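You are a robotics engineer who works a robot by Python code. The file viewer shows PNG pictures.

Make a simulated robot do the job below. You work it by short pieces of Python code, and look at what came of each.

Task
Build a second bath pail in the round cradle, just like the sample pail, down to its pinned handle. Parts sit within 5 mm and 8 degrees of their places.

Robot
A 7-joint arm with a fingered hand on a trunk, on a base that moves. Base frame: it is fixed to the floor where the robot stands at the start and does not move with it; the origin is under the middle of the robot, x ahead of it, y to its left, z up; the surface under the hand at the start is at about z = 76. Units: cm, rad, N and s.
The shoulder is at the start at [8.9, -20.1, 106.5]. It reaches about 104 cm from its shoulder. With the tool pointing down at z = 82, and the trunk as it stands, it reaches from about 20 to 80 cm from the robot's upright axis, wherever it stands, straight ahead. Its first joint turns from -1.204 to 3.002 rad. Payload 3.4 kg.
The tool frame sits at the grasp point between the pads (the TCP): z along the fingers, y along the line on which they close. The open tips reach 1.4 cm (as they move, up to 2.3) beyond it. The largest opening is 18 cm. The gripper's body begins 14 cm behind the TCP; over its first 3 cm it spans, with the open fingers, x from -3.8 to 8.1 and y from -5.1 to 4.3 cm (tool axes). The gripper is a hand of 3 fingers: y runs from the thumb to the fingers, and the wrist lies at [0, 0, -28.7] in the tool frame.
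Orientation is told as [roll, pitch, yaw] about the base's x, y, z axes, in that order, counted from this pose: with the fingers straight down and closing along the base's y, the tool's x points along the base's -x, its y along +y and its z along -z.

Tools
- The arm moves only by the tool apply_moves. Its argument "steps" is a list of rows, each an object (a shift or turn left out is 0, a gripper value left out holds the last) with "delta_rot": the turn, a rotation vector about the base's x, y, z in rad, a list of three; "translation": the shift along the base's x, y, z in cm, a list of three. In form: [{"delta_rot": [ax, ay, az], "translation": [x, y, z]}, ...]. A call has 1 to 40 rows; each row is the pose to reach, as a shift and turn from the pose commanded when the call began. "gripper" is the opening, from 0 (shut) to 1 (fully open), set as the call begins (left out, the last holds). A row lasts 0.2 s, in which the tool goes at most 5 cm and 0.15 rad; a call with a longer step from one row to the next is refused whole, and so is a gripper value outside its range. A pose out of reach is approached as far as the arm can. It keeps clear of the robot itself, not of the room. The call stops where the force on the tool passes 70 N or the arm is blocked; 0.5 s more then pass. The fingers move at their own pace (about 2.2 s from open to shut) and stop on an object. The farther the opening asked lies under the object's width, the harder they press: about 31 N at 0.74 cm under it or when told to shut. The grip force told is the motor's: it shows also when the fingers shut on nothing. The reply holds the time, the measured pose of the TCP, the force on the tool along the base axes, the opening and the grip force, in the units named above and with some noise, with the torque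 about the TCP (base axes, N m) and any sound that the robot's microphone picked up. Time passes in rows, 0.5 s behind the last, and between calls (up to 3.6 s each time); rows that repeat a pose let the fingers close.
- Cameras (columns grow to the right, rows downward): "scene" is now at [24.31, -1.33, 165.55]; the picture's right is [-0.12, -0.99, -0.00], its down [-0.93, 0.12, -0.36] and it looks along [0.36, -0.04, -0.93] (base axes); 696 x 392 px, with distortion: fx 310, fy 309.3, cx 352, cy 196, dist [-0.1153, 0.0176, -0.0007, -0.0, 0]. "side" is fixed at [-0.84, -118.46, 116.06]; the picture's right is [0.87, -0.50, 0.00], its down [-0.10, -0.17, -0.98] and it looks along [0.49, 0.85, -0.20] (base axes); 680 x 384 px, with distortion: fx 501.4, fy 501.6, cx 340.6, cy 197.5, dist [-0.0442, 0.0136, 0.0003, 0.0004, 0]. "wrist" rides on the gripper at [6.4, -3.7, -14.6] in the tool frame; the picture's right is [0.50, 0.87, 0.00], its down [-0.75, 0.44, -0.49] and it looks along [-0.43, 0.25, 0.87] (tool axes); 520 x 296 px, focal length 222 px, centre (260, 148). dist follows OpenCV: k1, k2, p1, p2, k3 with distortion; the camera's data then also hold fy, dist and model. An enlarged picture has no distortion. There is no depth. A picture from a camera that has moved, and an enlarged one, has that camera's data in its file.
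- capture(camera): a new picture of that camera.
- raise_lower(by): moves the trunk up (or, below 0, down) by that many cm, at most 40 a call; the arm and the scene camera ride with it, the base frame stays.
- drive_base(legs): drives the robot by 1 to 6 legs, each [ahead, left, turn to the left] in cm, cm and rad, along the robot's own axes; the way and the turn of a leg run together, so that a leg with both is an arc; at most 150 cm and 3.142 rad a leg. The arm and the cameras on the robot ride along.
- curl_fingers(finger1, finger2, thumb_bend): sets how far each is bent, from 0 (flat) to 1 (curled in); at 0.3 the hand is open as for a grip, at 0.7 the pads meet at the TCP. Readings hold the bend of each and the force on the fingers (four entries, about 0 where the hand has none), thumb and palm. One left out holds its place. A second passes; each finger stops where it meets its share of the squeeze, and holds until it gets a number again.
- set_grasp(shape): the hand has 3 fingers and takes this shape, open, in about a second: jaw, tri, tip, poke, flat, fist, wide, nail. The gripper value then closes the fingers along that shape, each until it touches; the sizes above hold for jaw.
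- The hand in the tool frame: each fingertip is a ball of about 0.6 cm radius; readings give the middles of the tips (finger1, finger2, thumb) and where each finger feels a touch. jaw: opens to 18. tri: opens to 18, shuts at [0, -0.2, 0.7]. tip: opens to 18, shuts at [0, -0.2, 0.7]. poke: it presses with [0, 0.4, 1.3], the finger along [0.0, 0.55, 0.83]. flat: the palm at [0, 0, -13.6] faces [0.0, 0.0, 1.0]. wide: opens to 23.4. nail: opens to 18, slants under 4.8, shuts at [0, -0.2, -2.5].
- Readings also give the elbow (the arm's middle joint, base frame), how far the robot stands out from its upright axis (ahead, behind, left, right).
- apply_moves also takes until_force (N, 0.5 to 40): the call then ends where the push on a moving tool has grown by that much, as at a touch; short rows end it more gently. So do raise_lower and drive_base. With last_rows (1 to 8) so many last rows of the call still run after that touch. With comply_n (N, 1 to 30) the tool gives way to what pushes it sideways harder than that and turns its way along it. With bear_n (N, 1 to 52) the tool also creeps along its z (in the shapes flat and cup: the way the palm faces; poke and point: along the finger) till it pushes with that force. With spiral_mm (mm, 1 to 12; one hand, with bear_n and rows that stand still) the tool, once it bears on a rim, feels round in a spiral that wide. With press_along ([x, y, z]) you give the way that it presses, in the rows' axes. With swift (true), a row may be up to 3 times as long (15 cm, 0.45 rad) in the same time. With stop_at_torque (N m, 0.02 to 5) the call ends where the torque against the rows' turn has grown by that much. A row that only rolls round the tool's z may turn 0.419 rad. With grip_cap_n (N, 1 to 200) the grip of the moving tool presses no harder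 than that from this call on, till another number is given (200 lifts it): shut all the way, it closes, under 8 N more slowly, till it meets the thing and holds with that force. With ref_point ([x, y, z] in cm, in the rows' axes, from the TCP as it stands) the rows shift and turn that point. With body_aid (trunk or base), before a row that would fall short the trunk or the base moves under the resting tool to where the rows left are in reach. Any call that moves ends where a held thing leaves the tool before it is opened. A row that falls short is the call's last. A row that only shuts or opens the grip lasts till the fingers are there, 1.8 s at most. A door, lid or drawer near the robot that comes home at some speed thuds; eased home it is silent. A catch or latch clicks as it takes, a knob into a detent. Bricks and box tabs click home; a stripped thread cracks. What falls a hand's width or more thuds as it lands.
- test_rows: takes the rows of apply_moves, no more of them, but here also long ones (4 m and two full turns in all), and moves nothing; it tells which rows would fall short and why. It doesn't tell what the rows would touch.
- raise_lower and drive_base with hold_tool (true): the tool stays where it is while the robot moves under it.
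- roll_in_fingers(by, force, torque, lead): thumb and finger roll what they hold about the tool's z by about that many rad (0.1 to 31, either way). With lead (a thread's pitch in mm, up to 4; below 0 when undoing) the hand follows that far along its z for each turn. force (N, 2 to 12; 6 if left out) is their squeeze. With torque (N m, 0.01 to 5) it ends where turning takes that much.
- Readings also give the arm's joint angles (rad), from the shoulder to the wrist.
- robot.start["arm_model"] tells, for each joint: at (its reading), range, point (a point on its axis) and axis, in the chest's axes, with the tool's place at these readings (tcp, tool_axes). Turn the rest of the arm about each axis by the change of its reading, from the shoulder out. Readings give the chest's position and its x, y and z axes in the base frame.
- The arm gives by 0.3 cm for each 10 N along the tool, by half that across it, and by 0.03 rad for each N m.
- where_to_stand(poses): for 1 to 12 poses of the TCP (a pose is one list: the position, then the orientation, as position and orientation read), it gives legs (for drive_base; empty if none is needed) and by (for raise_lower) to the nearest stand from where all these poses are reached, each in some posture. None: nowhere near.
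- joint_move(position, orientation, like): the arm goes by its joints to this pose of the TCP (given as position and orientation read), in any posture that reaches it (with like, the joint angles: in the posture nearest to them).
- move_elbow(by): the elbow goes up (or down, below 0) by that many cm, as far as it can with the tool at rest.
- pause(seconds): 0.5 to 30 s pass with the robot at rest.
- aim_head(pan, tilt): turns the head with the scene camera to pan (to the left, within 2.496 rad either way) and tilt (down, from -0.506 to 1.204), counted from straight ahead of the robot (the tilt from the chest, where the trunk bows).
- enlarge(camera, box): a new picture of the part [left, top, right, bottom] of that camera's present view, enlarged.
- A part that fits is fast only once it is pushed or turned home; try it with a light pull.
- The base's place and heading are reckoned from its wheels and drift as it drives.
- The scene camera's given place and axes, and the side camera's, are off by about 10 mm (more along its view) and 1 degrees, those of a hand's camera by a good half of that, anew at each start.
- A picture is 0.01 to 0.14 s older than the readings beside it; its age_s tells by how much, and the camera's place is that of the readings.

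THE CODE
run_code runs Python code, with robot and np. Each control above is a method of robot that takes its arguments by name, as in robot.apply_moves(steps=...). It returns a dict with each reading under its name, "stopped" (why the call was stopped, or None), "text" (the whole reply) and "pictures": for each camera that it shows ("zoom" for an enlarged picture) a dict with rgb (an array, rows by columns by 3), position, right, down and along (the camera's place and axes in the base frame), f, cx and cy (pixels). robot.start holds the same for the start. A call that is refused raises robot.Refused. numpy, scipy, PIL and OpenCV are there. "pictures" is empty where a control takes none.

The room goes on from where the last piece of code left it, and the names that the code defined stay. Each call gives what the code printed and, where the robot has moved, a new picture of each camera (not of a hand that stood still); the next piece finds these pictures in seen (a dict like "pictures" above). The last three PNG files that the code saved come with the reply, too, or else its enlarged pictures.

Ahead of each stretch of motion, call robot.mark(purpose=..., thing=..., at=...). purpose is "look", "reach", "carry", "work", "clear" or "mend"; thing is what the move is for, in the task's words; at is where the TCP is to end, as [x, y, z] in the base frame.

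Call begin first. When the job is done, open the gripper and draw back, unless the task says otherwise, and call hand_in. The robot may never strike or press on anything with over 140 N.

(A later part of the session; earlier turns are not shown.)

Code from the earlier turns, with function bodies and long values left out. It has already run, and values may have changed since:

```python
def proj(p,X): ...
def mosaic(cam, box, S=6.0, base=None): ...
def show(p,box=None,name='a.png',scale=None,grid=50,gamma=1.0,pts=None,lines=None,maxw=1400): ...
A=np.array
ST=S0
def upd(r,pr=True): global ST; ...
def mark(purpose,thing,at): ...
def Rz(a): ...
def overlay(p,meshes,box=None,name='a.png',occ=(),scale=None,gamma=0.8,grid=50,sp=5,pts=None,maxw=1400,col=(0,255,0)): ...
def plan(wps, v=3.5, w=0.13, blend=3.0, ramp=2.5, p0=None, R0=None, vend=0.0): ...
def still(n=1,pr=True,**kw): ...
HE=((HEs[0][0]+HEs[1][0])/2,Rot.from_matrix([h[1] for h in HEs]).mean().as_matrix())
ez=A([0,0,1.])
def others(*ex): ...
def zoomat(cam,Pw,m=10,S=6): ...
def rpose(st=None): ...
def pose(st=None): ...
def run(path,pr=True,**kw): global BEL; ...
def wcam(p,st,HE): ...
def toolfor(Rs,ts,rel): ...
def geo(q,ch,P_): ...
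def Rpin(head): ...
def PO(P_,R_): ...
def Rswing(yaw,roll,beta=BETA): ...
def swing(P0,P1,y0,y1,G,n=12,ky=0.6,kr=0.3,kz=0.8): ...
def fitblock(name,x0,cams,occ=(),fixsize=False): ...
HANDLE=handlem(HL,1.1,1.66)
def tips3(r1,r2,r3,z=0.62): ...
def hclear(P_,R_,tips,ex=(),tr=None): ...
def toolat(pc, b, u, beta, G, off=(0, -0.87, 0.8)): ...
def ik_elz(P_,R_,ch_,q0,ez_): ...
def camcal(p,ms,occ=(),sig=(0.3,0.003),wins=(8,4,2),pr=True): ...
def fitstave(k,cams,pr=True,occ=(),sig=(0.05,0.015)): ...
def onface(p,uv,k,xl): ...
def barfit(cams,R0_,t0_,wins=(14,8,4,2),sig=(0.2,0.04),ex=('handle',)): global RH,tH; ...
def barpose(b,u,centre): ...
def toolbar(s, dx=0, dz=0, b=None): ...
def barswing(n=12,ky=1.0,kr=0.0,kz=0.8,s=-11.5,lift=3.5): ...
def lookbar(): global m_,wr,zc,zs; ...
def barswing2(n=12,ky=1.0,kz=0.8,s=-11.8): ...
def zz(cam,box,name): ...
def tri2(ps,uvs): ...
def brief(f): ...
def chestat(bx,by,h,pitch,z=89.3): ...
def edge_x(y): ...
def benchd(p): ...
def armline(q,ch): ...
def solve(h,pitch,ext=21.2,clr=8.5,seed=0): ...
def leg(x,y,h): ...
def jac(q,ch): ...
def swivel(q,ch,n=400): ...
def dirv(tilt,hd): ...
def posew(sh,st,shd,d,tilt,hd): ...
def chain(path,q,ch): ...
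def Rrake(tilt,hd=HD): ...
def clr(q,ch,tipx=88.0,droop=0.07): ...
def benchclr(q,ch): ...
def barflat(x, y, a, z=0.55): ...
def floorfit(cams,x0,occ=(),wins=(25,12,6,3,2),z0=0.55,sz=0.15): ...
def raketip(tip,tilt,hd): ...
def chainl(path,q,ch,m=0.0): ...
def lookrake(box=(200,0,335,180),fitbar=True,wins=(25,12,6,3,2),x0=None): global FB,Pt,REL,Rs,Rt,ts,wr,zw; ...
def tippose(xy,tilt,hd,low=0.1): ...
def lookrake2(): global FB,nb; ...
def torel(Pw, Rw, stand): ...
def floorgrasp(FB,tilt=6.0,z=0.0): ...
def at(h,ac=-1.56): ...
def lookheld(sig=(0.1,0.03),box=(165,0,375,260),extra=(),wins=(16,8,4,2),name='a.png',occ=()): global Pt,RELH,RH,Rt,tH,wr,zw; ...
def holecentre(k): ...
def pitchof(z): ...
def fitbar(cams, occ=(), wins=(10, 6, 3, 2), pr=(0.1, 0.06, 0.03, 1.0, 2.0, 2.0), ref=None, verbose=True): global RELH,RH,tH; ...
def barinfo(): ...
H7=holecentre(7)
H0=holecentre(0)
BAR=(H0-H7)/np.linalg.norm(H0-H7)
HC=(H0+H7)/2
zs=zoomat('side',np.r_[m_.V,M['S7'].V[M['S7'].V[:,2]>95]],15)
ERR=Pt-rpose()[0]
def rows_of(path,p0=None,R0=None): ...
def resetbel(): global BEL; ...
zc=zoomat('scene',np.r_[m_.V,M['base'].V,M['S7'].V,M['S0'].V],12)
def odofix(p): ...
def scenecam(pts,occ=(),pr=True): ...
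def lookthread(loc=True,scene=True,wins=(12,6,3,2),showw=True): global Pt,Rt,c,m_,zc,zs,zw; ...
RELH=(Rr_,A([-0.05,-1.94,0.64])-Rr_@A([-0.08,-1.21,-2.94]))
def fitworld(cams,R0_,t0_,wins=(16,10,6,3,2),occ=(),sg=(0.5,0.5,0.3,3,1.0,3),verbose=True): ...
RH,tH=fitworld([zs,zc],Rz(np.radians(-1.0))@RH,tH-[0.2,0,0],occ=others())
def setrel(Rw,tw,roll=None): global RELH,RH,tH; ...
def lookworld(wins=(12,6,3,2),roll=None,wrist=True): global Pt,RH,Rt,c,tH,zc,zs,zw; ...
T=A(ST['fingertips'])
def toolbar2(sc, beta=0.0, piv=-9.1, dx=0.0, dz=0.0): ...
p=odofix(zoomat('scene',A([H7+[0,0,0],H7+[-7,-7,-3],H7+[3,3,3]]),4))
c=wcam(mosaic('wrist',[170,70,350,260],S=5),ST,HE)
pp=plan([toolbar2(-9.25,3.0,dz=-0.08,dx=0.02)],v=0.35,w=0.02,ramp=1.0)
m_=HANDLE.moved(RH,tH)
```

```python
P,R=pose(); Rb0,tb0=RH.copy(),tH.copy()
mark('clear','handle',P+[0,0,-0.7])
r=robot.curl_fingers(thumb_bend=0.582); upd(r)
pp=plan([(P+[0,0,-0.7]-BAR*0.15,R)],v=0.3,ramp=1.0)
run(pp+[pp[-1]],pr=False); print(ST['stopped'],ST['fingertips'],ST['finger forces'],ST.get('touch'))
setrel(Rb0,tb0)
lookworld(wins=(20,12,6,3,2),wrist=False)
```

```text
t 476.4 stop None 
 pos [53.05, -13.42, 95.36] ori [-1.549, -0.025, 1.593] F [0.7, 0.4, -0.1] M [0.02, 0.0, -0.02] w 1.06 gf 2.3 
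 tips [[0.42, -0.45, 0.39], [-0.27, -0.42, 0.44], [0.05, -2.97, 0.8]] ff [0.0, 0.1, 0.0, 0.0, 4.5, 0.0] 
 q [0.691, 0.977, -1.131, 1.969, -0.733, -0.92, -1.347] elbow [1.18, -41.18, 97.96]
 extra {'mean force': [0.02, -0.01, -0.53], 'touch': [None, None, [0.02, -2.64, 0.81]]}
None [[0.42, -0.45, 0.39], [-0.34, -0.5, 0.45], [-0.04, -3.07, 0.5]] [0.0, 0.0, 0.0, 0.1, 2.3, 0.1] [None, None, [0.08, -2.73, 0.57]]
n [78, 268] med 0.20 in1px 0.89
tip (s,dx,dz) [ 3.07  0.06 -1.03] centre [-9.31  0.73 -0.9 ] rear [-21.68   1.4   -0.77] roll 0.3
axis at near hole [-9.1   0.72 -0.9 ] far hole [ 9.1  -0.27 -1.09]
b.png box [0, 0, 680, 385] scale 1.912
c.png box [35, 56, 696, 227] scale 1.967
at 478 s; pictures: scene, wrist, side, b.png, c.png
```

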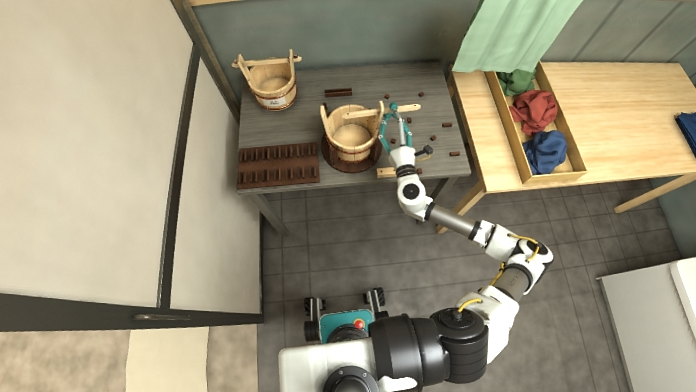

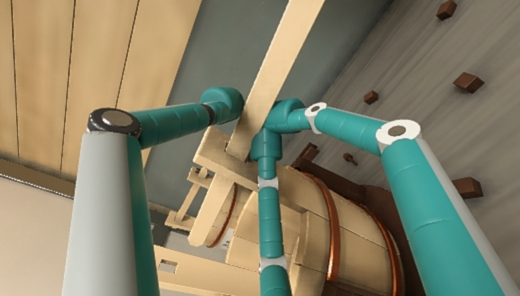

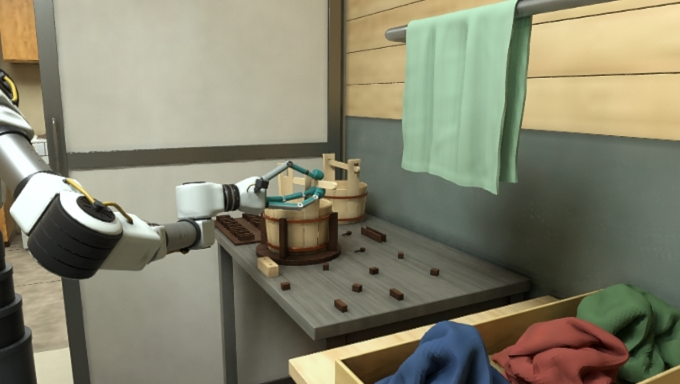

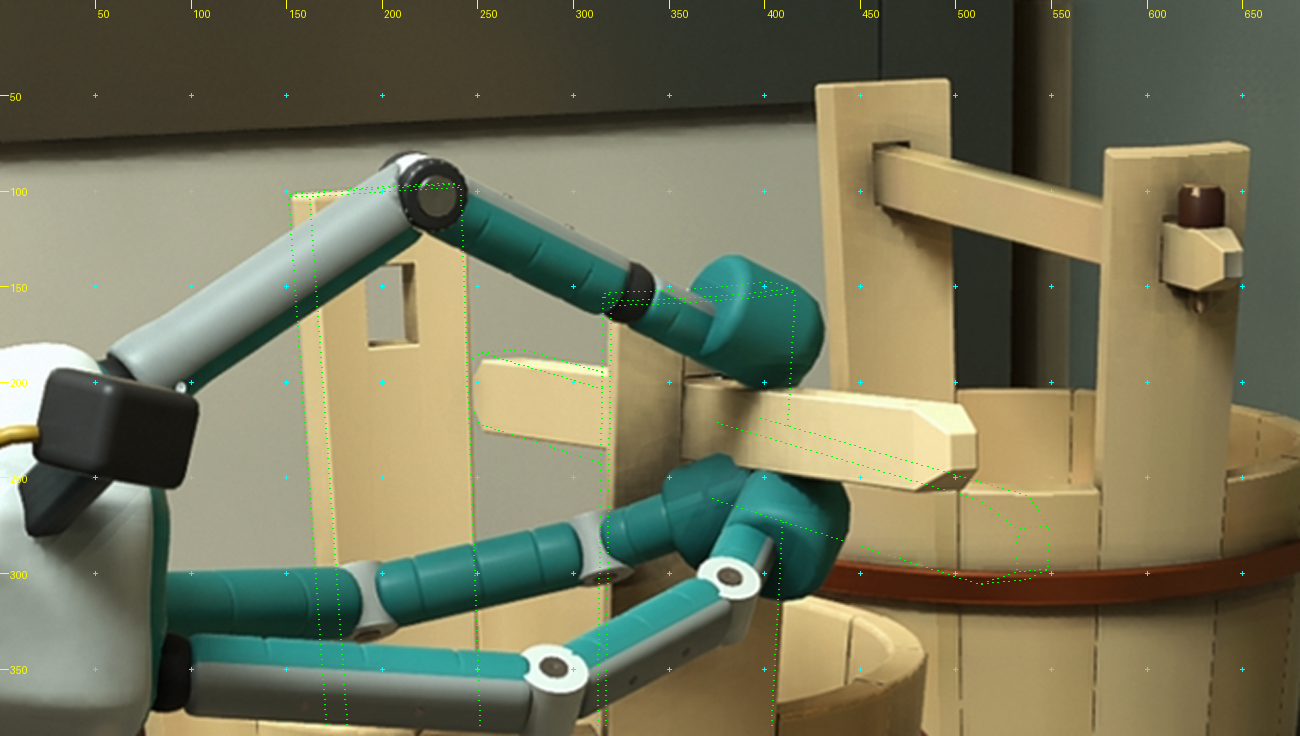

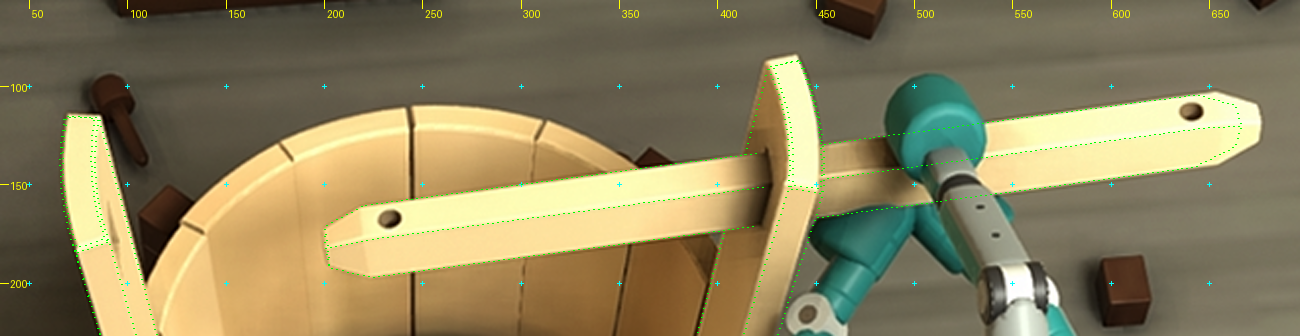

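```python
mark('clear','handle',pose()[0])
r=robot.curl_fingers(finger1=0.708,finger2=0.708,thumb_bend=0.575); upd(r)
setrel(Rb0,tb0)
lookworld(wins=(20,12,6,3,2),wrist=False)
m_=HANDLE.moved(RH,tH); fitstave(7,[zs,zc],occ=[m_])
```

```text
t 479.1 stop None 
 pos [53.03, -13.78, 94.66] ori [-1.549, -0.025, 1.593] F [0.3, 0.7, 0.2] M [0.01, -0.01, 0.0] w 2.44 gf 0.0 
 tips [[0.62, 0.35, 0.74], [-0.65, 0.26, 0.67], [-0.01, -3.6, 0.69]] ff [0.0, 0.0, 0.0, 0.1, 0.1, 0.0] 
 q [0.681, 0.976, -1.131, 1.955, -0.75, -0.911, -1.328] elbow [1.13, -41.29, 97.58]
 extra {'mean force': [-0.1, 0.13, 0.16]}
n [168, 292] med 0.27 in1px 0.89
tip (s,dx,dz) [ 3.01 -0.27  0.14] centre [-9.38 -0.22 -0.19] rear [-21.77  -0.17  -0.51] roll -3.1
axis at near hole [-9.1  -0.22 -0.18] far hole [ 9.1  -0.29  0.29]
b.png box [0, 0, 680, 385] scale 1.912
c.png box [36, 56, 704, 219] scale 1.946
slot 7 foot r 7.44 z 77.65 lat -0.09 | top r 9.37 lat -0.22 | lean 5.2 side -0.4 twist -0.1
at 479 s; pictures: scene, wrist, side, b.png, c.png
```

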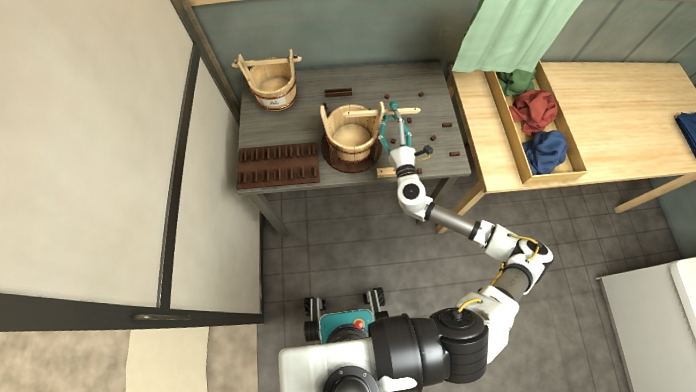

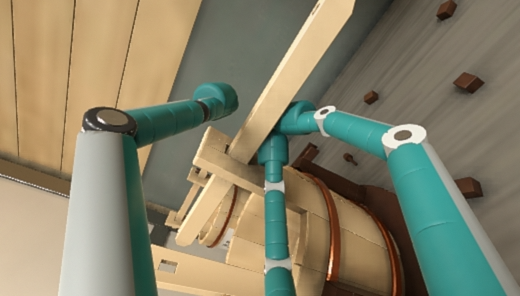

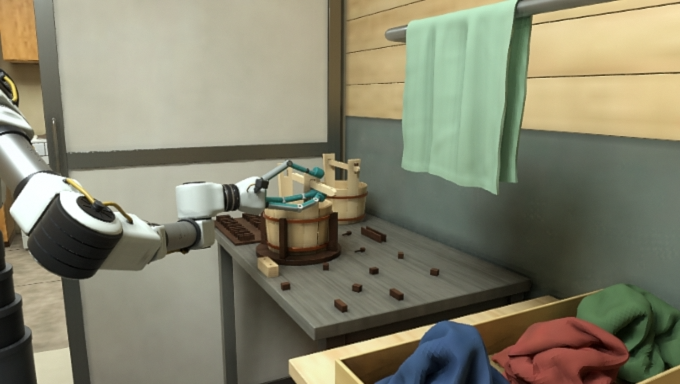

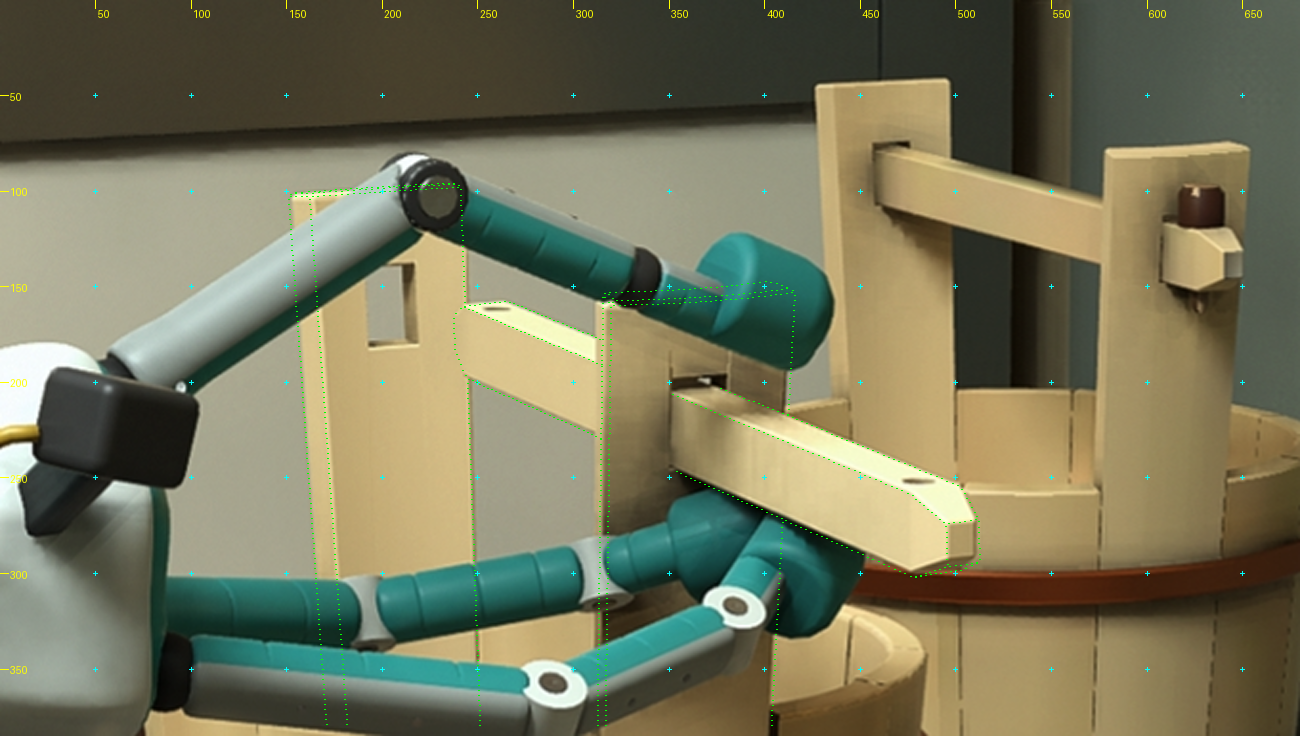

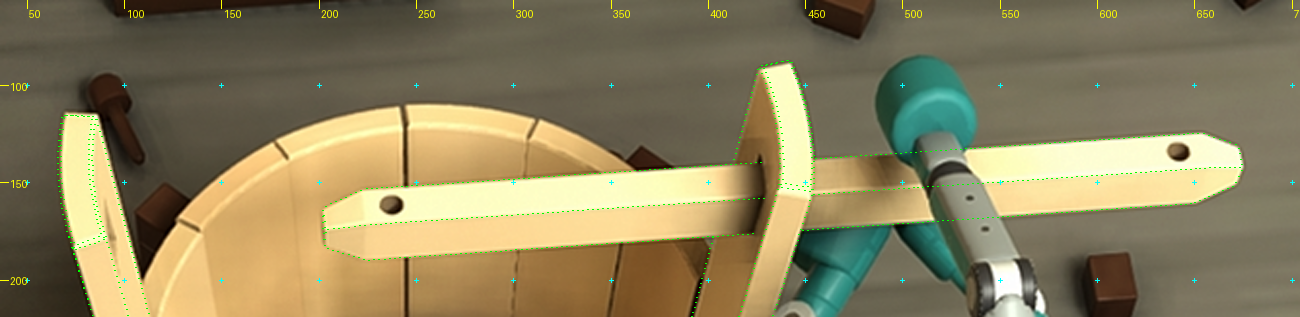

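```python
import inspect
print(ST.keys())
print(pose(), rpose())
print(BAR, HC, H7, H0)
```

```text
dict_keys(['stopped', 'text', 'clock', 'position', 'orientation', 'wrist_force', 'mean force', 'moment', 'grip_width', 'finger_force', 'shape', 'bend', 'finger forces', 'fingertips', 'joint angles', 'elbow', 'trunk travel left (down, up)', 'robot x, y, heading', 'stands out', 'chest position', 'chest axes', 'head pan, tilt', 'pictures'])
(array([ 52.69, -14.89,  94.76]), array([[ 0.  , -0.03,  1.  ],
       [-1.  ,  0.02,  0.  ],
       [-0.02, -1.  , -0.03]])) (array([ 53.03, -13.78,  94.66]), array([[ 0.02, -0.02,  1.  ],
       [-1.  ,  0.02,  0.02],
       [-0.02, -1.  , -0.02]]))
[0.04 1.   0.  ] [53.38 -2.35 96.25] [ 53.03 -11.49  96.25] [53.73  6.8  96.25]
at 479 s; pictures: none, as the robot has not moved
```

```python
print(ST['text'])
try:
    for f in [lookworld, toolbar, toolbar2, setrel, barinfo, run, still, resetbel]:
        print(f.__name__, brief(f))
except Exception as e:
    print(e)
lookworld()
```

```text
clock: 479.1
position: [53.03, -13.78, 94.66]
orientation: [-1.549, -0.025, 1.593]
wrist_force: [0.3, 0.7, 0.2]
mean force: [-0.1, 0.13, 0.16]
moment: [0.01, -0.01, 0.0]
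grip_width: 2.44
finger_force: 0.0
shape: fingers
bend: [0.7, 0.7, 0.57]
finger forces: [0.0, 0.0, 0.0, 0.1, 0.1, 0.0]
fingertips: [[0.62, 0.35, 0.74], [-0.65, 0.26, 0.67], [-0.01, -3.6, 0.69]]
joint angles: [0.681, 0.976, -1.131, 1.955, -0.75, -0.911, -1.328]
elbow: [1.13, -41.29, 97.58]
trunk travel left (down, up): [-27.6, 26.6]
robot x, y, heading: [-18.78, 8.52, 0.008]
stands out: [73.1, 28.3, 25.9, 58.9]
chest position: [-15.32, 8.22, 116.96]
chest axes: [[0.9952, 0.0074, -0.0976], [-0.007, 1.0, 0.0048], [0.0977, -0.004, 0.9952]]
head pan, tilt: [-0.122, 1.196]
lookworld (wins=(12, 6, 3, 2), roll=None, wrist=True) pose () =>('P', 'R'); HANDLE .moved R RELH 0 [] @ ('P', 'R') RELH 1 [] @ + () =>m_; np .r_ M S7 [] .V M S7 [] .V None None 2 [] 94 > [] M S0 [] .V M S0 [] .V None None 2 [] 94 > [] [] =>top; zoomat side np .r_ m_ .V top [] 12 () =>zs; scenecam m_ .V m_ False ('occ', 'pr') () =>zc; fitworld zs zc R RELH 0 [] @ ('P', 'R') RELH 1 [] @ + wins others () ('wins', 'occ') () =>RH; =>tH; barinfo () HANDLE .moved RH tH () =>('m_', 'm_'); M S7 [] M S0 [] =>ms; overlay zs ms b.png 1300 1.2 ('name', 'maxw', 'gamma') () overlay zc ms boxof zc np .r_ m_ .V top [] 30 () c.png 1300 1.2 ('name', 'maxw', 'gamma') () wrist ? wcam mosaic wrist (0, 0, 520, 296) 2.5 ('S',) () ST HE () =>c; show c a.png 1300 1000 ('name', 'maxw', 'grid') () RET; RET;

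lookworld None
toolbar (s, dx=0, dz=0, b=None) toolfor barpose BAR ez HC BAR s HL 2 / - * + np .cross BAR ez () dx * + ez dz * + () RELH () () RET;

toolbar None
toolbar2 (sc, beta=0.0, piv=-9.1, dx=0.0, dz=0.0) Rz np .radians beta () () BAR @ =>b_; HC BAR piv * + np .cross BAR ez () dx * + ez dz * + =>o; toolfor barpose b_ ez ('o', 'b_') ('sc', 'piv') - * + () RELH () () RET;

toolbar2 None
setrel (Rw, tw, roll=None) roll ? Rw None None 2 [] =>b_; np .cross b_ ez () =>('n_', 'n_'); np .linalg .norm n_ () /= =>n_; np .cross ('n_', 'b_') () =>('u', 'u'); np .cos np .radians roll () () * n_ np .sin np .radians roll () () * + =>u; barpose ('b_', 'u') tw () 0 [] =>Rw; pose () =>('P', 'R'); ('Rw', 'tw') =>RH; =>tH; R .T Rw @ R .T ('tw', 'P') - @ =>RELH; RET;

setrel None
barinfo () np .cross BAR ez () =>n_; n_ <code> =>f; print tip (s,dx,dz) f tH RH None None 2 [] HL * 2 / + () centre f tH () rear f tH RH None None 2 [] HL * 2 / - () roll np .degrees np .arcsin RH None None 1 [] neg n_ @ () () .round 1 () () =>out; (-9.1, 9.1) =>s_; s_ tH HC - BAR @ - RH None None 2 [] BAR @ / =>('u', 'out'); .append f tH RH None None 2 [] u * + () () print axis at near hole out 0 [] far hole out 1 [] () RET;

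barinfo None
run (path, pr=True, **kw) upd robot .apply_moves () steps rows_of path () kw () pr () =>r; rpose () =>('P', 'R'); r stopped [] ? np .linalg .norm P ERR + path -1 [] 0 [] - () 0.8 bool(<) ? any kw <code> ('bear_n', 'comply_n') () () ? A path -1 [] 0 [] float () path -1 [] 1 [] =>BEL; r RET; P ERR + R =>BEL; print belief reset from the readings () r RET;

run None
still (n=1, pr=True, **kw) upd robot .apply_moves () steps translation (0, 0, 0) n * kw () pr () RET;

still None
resetbel () rpose () =>('Pr', 'Rr_'); Pr ERR + Rz HERR () Rr_ @ =>BEL; RET;

resetbel None
n [111, 144] med 0.69 in1px 0.62
tip (s,dx,dz) [ 3.01 -0.48  0.14] centre [-9.38 -0.06 -0.03] rear [-21.76   0.36  -0.21] roll -1.8
axis at near hole [-9.1  -0.06 -0.03] far hole [ 9.1  -0.68  0.23]
b.png box [0, 0, 680, 385] scale 1.912
c.png box [36, 56, 704, 220] scale 1.946
a.png box [0, 0, 1300, 740] scale 1.000
at 479 s; pictures: b.png, c.png, a.png
```

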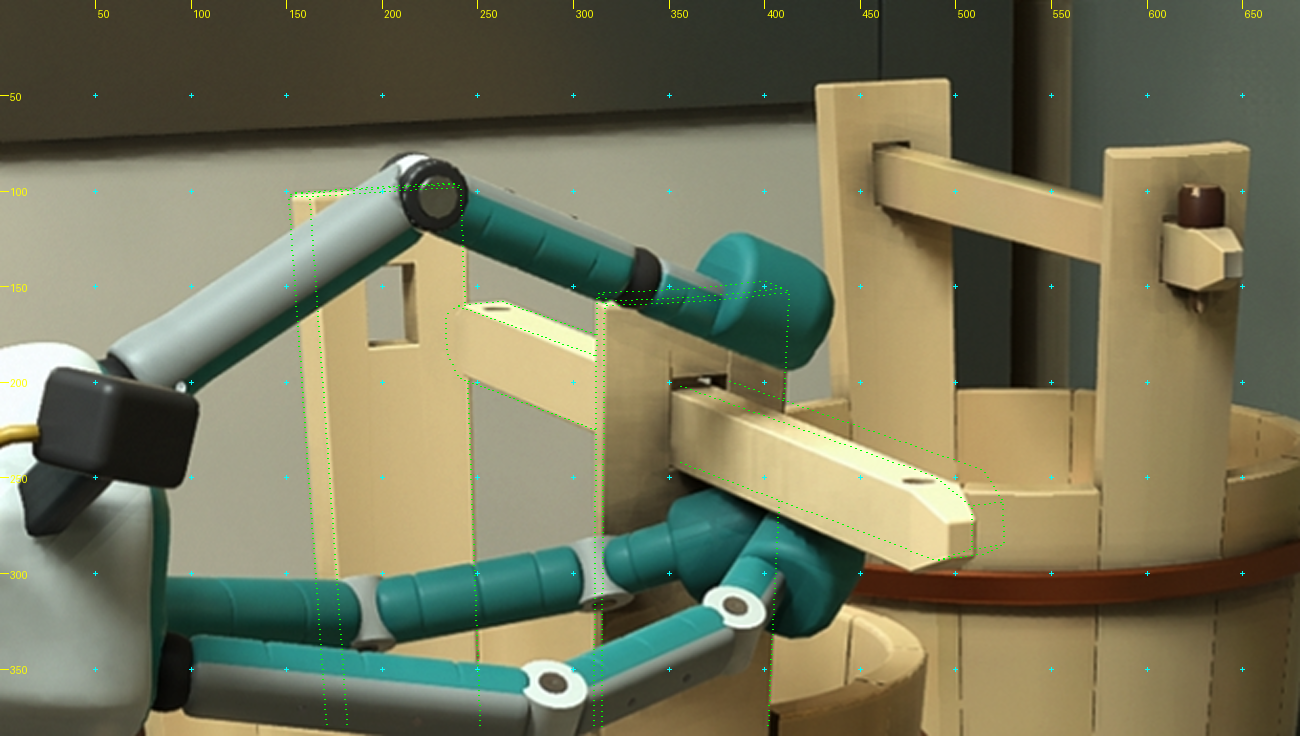

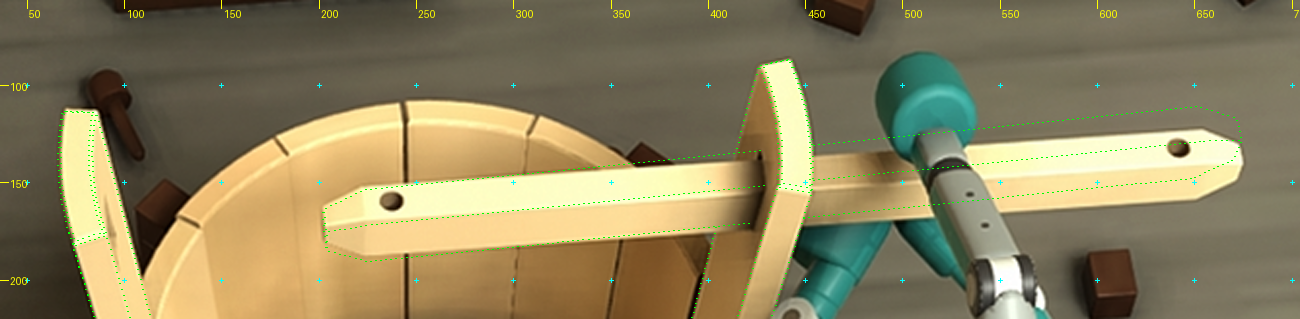

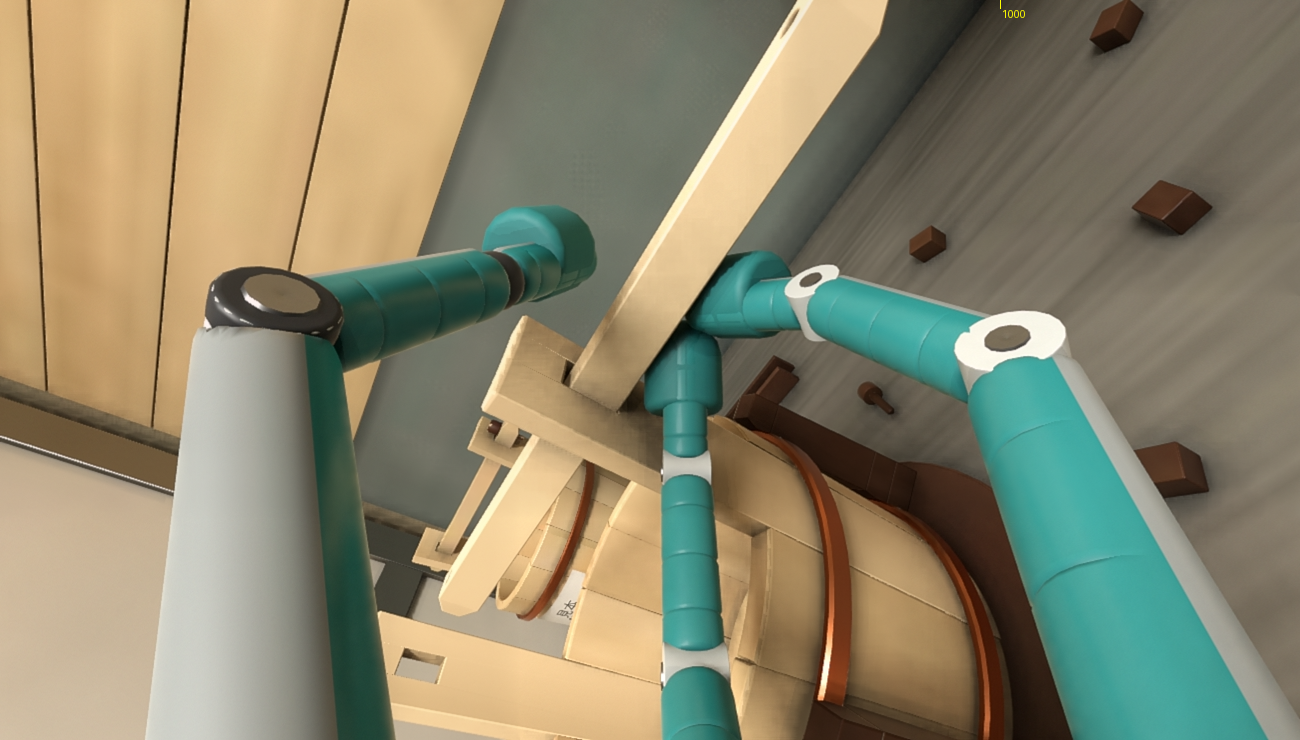

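```python
nH=np.cross(BAR,ez)
def barfrom(tip,rear):
    f=lambda a: HC+BAR*a[0]+nH*a[1]+ez*a[2]
    a,b=f(tip),f(rear); d=(a-b)/np.linalg.norm(a-b)
    return barpose(d,ez,(a+b)/2)
Rw,tw=barfrom((3.01,-0.27,0.14),(-21.77,-0.17,-0.51))
setrel(Rw,tw,-0.5)
lookworld(wins=(6,3,2),wrist=False)
```

```text
n [166, 292] med 0.27 in1px 0.89
tip (s,dx,dz) [ 3.02 -0.28  0.15] centre [-9.37 -0.23 -0.18] rear [-21.76  -0.18  -0.5 ] roll -3.0
axis at near hole [-9.1  -0.23 -0.17] far hole [ 9.1 -0.3  0.3]
b.png box [0, 0, 681, 385] scale 1.909
c.png box [36, 56, 705, 217] scale 1.943
at 479 s; pictures: b.png, c.png
```

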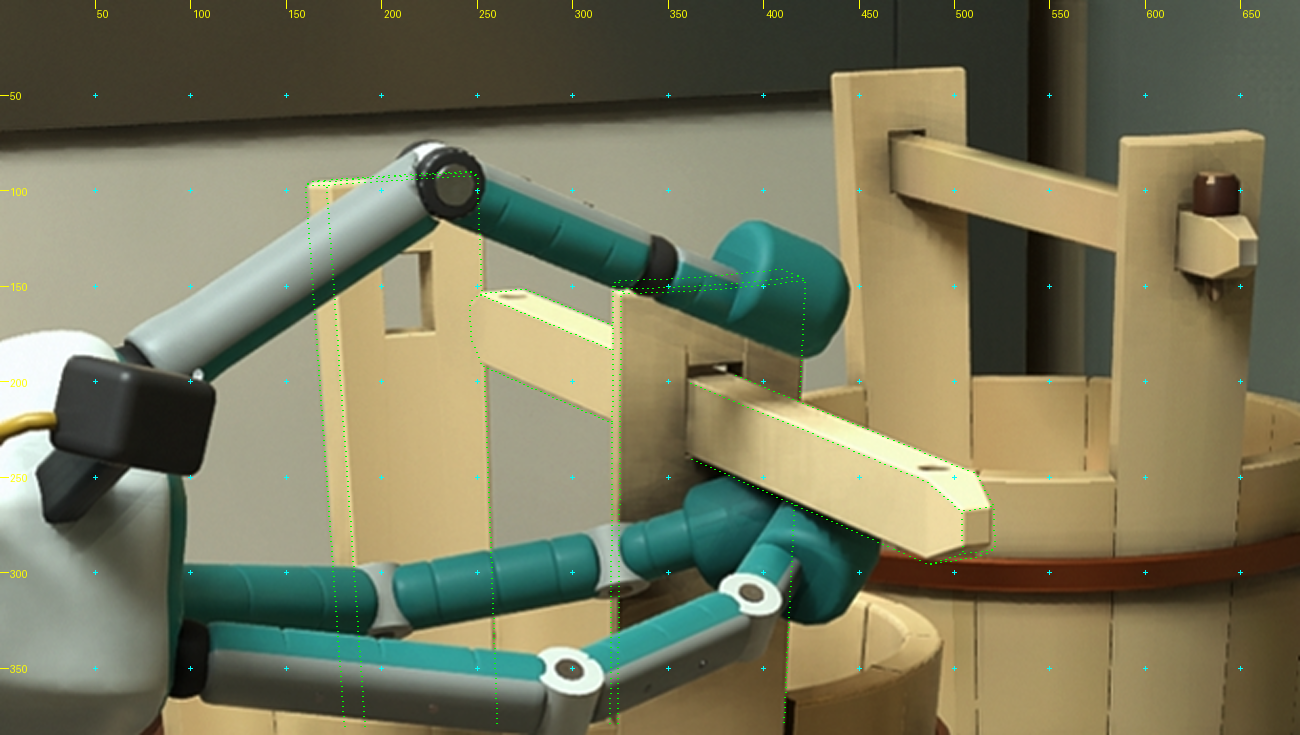

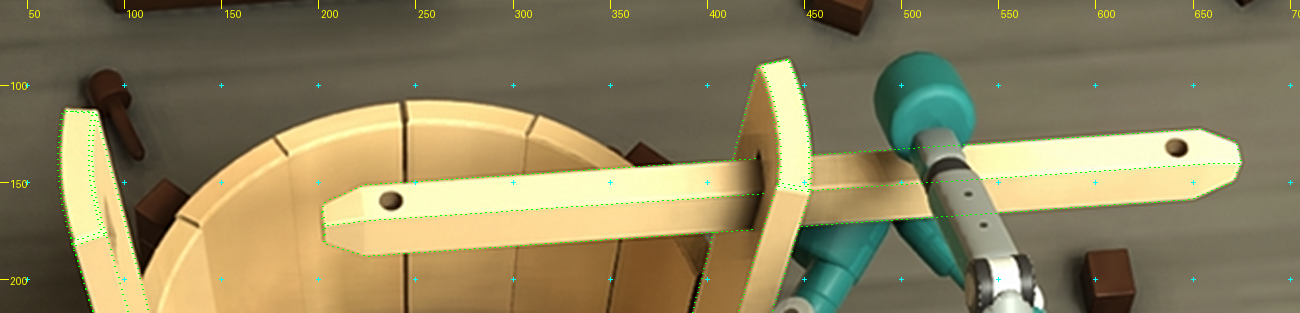

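```python
P,R=pose()
P1=P+np.array([0,0,-0.7])
mark('clear','handle',P1)
path=[(P+(P1-P)*k/4,R) for k in range(1,5)]
r=run(path)
print(ST['fingertips'],ST['finger forces'])
setrel(RH,tH,-0.5)
lookworld(wins=(10,6,3,2),wrist=False)
```

```text
t 480.3 stop None 
 pos [53.01, -13.78, 94.0] ori [-1.548, -0.028, 1.594] F [-0.2, -0.3, 0.0] M [0.02, 0.01, 0.0] w 2.43 gf 0.1 
 tips [[0.62, 0.35, 0.74], [-0.65, 0.26, 0.67], [-0.01, -3.6, 0.69]] ff [0.0, 0.0, 0.1, 0.0, 0.1, 0.0] 
 q [0.672, 0.972, -1.129, 1.939, -0.77, -0.902, -1.311] elbow [0.64, -41.18, 97.4]
 extra {"joints allow a turn about the tool's z of": [6.283, -1.92]}
[[0.62, 0.35, 0.74], [-0.65, 0.26, 0.67], [-0.01, -3.6, 0.69]] [0.0, 0.0, 0.1, 0.0, 0.1, 0.0]
n [175, 293] med 0.24 in1px 0.86
tip (s,dx,dz) [ 3.06 -0.27 -0.1 ] centre [-9.34 -0.24 -0.16] rear [-21.74  -0.22  -0.22] roll -3.0
axis at near hole [-9.1  -0.24 -0.16] far hole [ 9.1  -0.28 -0.07]
b.png box [0, 0, 681, 385] scale 1.909
c.png box [36, 56, 705, 220] scale 1.943
at 480 s; pictures: scene, wrist, side, b.png, c.png
```

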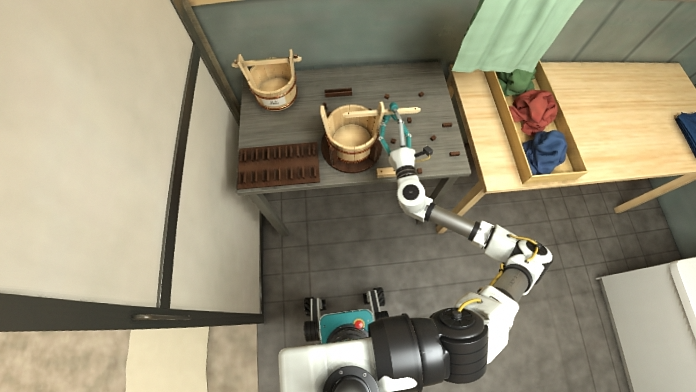

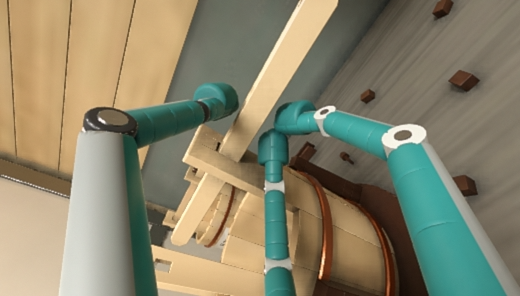

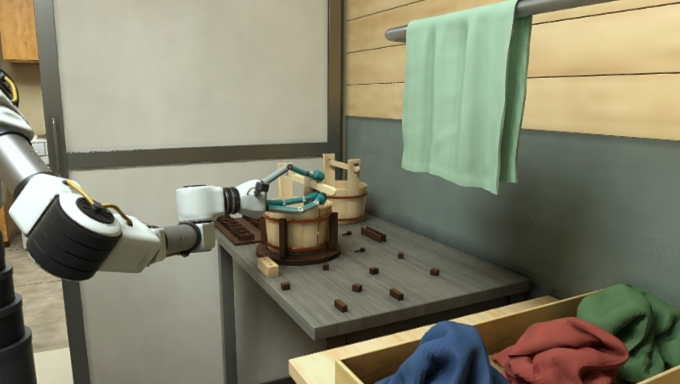

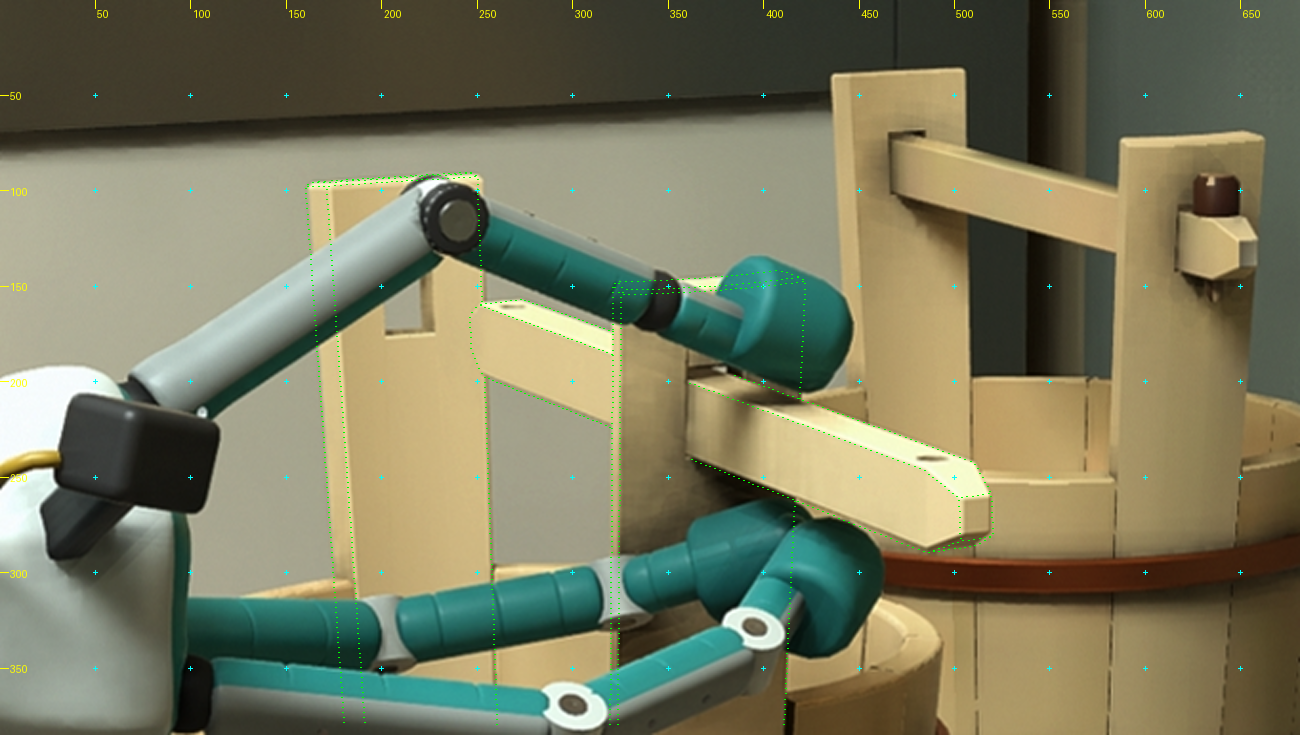

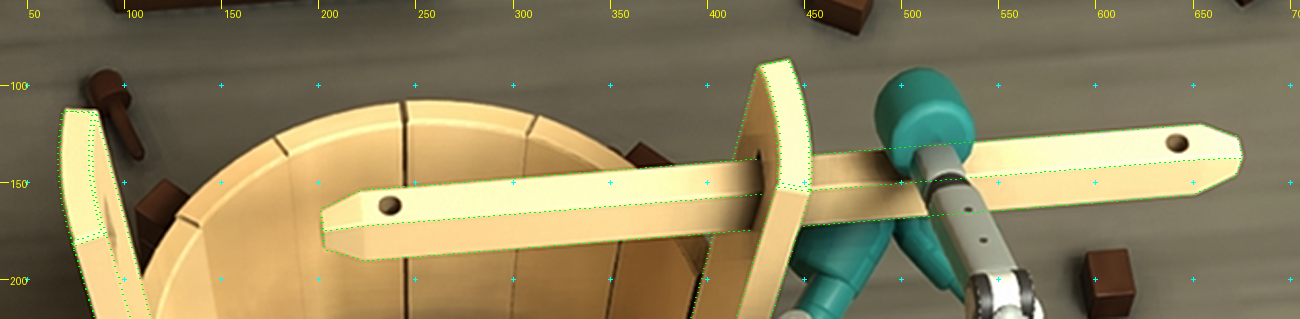

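```python
print(brief(hclear)); print(brief(fitbar)); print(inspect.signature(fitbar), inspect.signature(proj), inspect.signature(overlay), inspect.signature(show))
P,R=pose(); print(P,R.round(3))
print('bar in tool', (R.T@(tH-P)).round(2), (R.T@RH[:,2]).round(3))
print(rpose()[0]+ERR)
```

```text
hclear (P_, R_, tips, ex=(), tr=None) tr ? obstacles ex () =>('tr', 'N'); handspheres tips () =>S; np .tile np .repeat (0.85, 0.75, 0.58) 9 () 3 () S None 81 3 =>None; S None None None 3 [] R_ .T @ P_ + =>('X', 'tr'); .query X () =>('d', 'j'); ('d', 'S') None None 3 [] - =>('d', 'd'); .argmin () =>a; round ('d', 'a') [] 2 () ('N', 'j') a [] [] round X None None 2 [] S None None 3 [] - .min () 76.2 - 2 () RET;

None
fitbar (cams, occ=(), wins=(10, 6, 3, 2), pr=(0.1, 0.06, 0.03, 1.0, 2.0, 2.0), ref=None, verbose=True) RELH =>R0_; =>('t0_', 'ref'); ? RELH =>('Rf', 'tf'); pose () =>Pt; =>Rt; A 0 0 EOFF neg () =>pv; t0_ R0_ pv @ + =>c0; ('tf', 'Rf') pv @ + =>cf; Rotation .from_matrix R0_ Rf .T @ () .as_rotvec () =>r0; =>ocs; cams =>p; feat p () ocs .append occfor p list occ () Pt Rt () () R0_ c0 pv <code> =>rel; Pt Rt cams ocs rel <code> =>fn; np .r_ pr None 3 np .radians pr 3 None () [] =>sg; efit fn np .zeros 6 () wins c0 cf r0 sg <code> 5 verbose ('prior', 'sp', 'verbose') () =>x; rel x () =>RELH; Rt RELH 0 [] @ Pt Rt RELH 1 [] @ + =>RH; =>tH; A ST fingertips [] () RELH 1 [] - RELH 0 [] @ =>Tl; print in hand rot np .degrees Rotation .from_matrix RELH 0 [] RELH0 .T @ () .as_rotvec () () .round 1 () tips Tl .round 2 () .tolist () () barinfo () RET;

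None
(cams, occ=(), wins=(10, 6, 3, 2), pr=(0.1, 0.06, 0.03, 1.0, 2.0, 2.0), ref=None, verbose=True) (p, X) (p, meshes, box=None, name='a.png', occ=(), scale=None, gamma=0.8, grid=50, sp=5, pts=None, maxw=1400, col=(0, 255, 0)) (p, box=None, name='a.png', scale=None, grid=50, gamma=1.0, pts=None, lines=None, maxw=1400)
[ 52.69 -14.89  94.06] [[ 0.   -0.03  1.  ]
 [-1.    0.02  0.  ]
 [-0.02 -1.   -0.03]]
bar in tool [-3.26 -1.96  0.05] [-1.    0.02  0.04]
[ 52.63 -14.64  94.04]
at 480 s; pictures: none, as the robot has not moved
```

```python
RHw,tHw=RH.copy(),tH.copy()
P,R=pose()
T=A(ST['fingertips'])@R.T+P
print(T.round(2))
m_=HANDLE.moved(RH,tH)
overlay(zs,[m_],box=(280,100,520,360),name='b.png',pts=T,maxw=900,gamma=1.0)
overlay(zc,[m_],box=(420,60,600,220),name='c.png',pts=T,maxw=900,gamma=1.0)
c=wcam(mosaic('wrist',(100,0,420,296),S=3),ST,HE)
setrel(RH,tH,-0.5)
print(RELH[1].round(2))
fitbar([c],occ=others(),wins=(25,15,10,6,3),pr=(0.6,0.6,0.6,1.0,2.0,2.0))
print(RELH[1].round(2),RELH[0][:,2].round(3))
overlay(c,[HANDLE.moved(RH,tH)],name='a.png',pts=T,maxw=1100,gamma=1.0)
```

```text
[[ 53.42 -15.5   93.67]
 [ 53.35 -14.23  93.79]
 [ 53.47 -14.96  97.64]]
b.png box [280, 100, 520, 360] scale 3.750
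c.png box [420, 60, 600, 220] scale 5.000
[-3.26 -1.96  0.05]
n [412] med 0.23 in1px 0.68
in hand rot [ 0.9  2.9 -1.4] tips [[1.3, 2.55, -3.97], [1.17, 2.43, -2.7], [1.29, -1.41, -3.43]]
tip (s,dx,dz) [ 3.24 -0.56 -0.03] centre [-9.16 -0.69 -0.02] rear [-21.55  -0.82  -0.  ] roll 0.6
axis at near hole [-9.1  -0.69 -0.02] far hole [ 9.1  -0.5  -0.04]
[-3.47 -2.09 -0.4 ] [-1.    0.02  0.05]
a.png box [0, 0, 960, 888] scale 1.126
at 480 s; pictures: b.png, c.png, a.png
```

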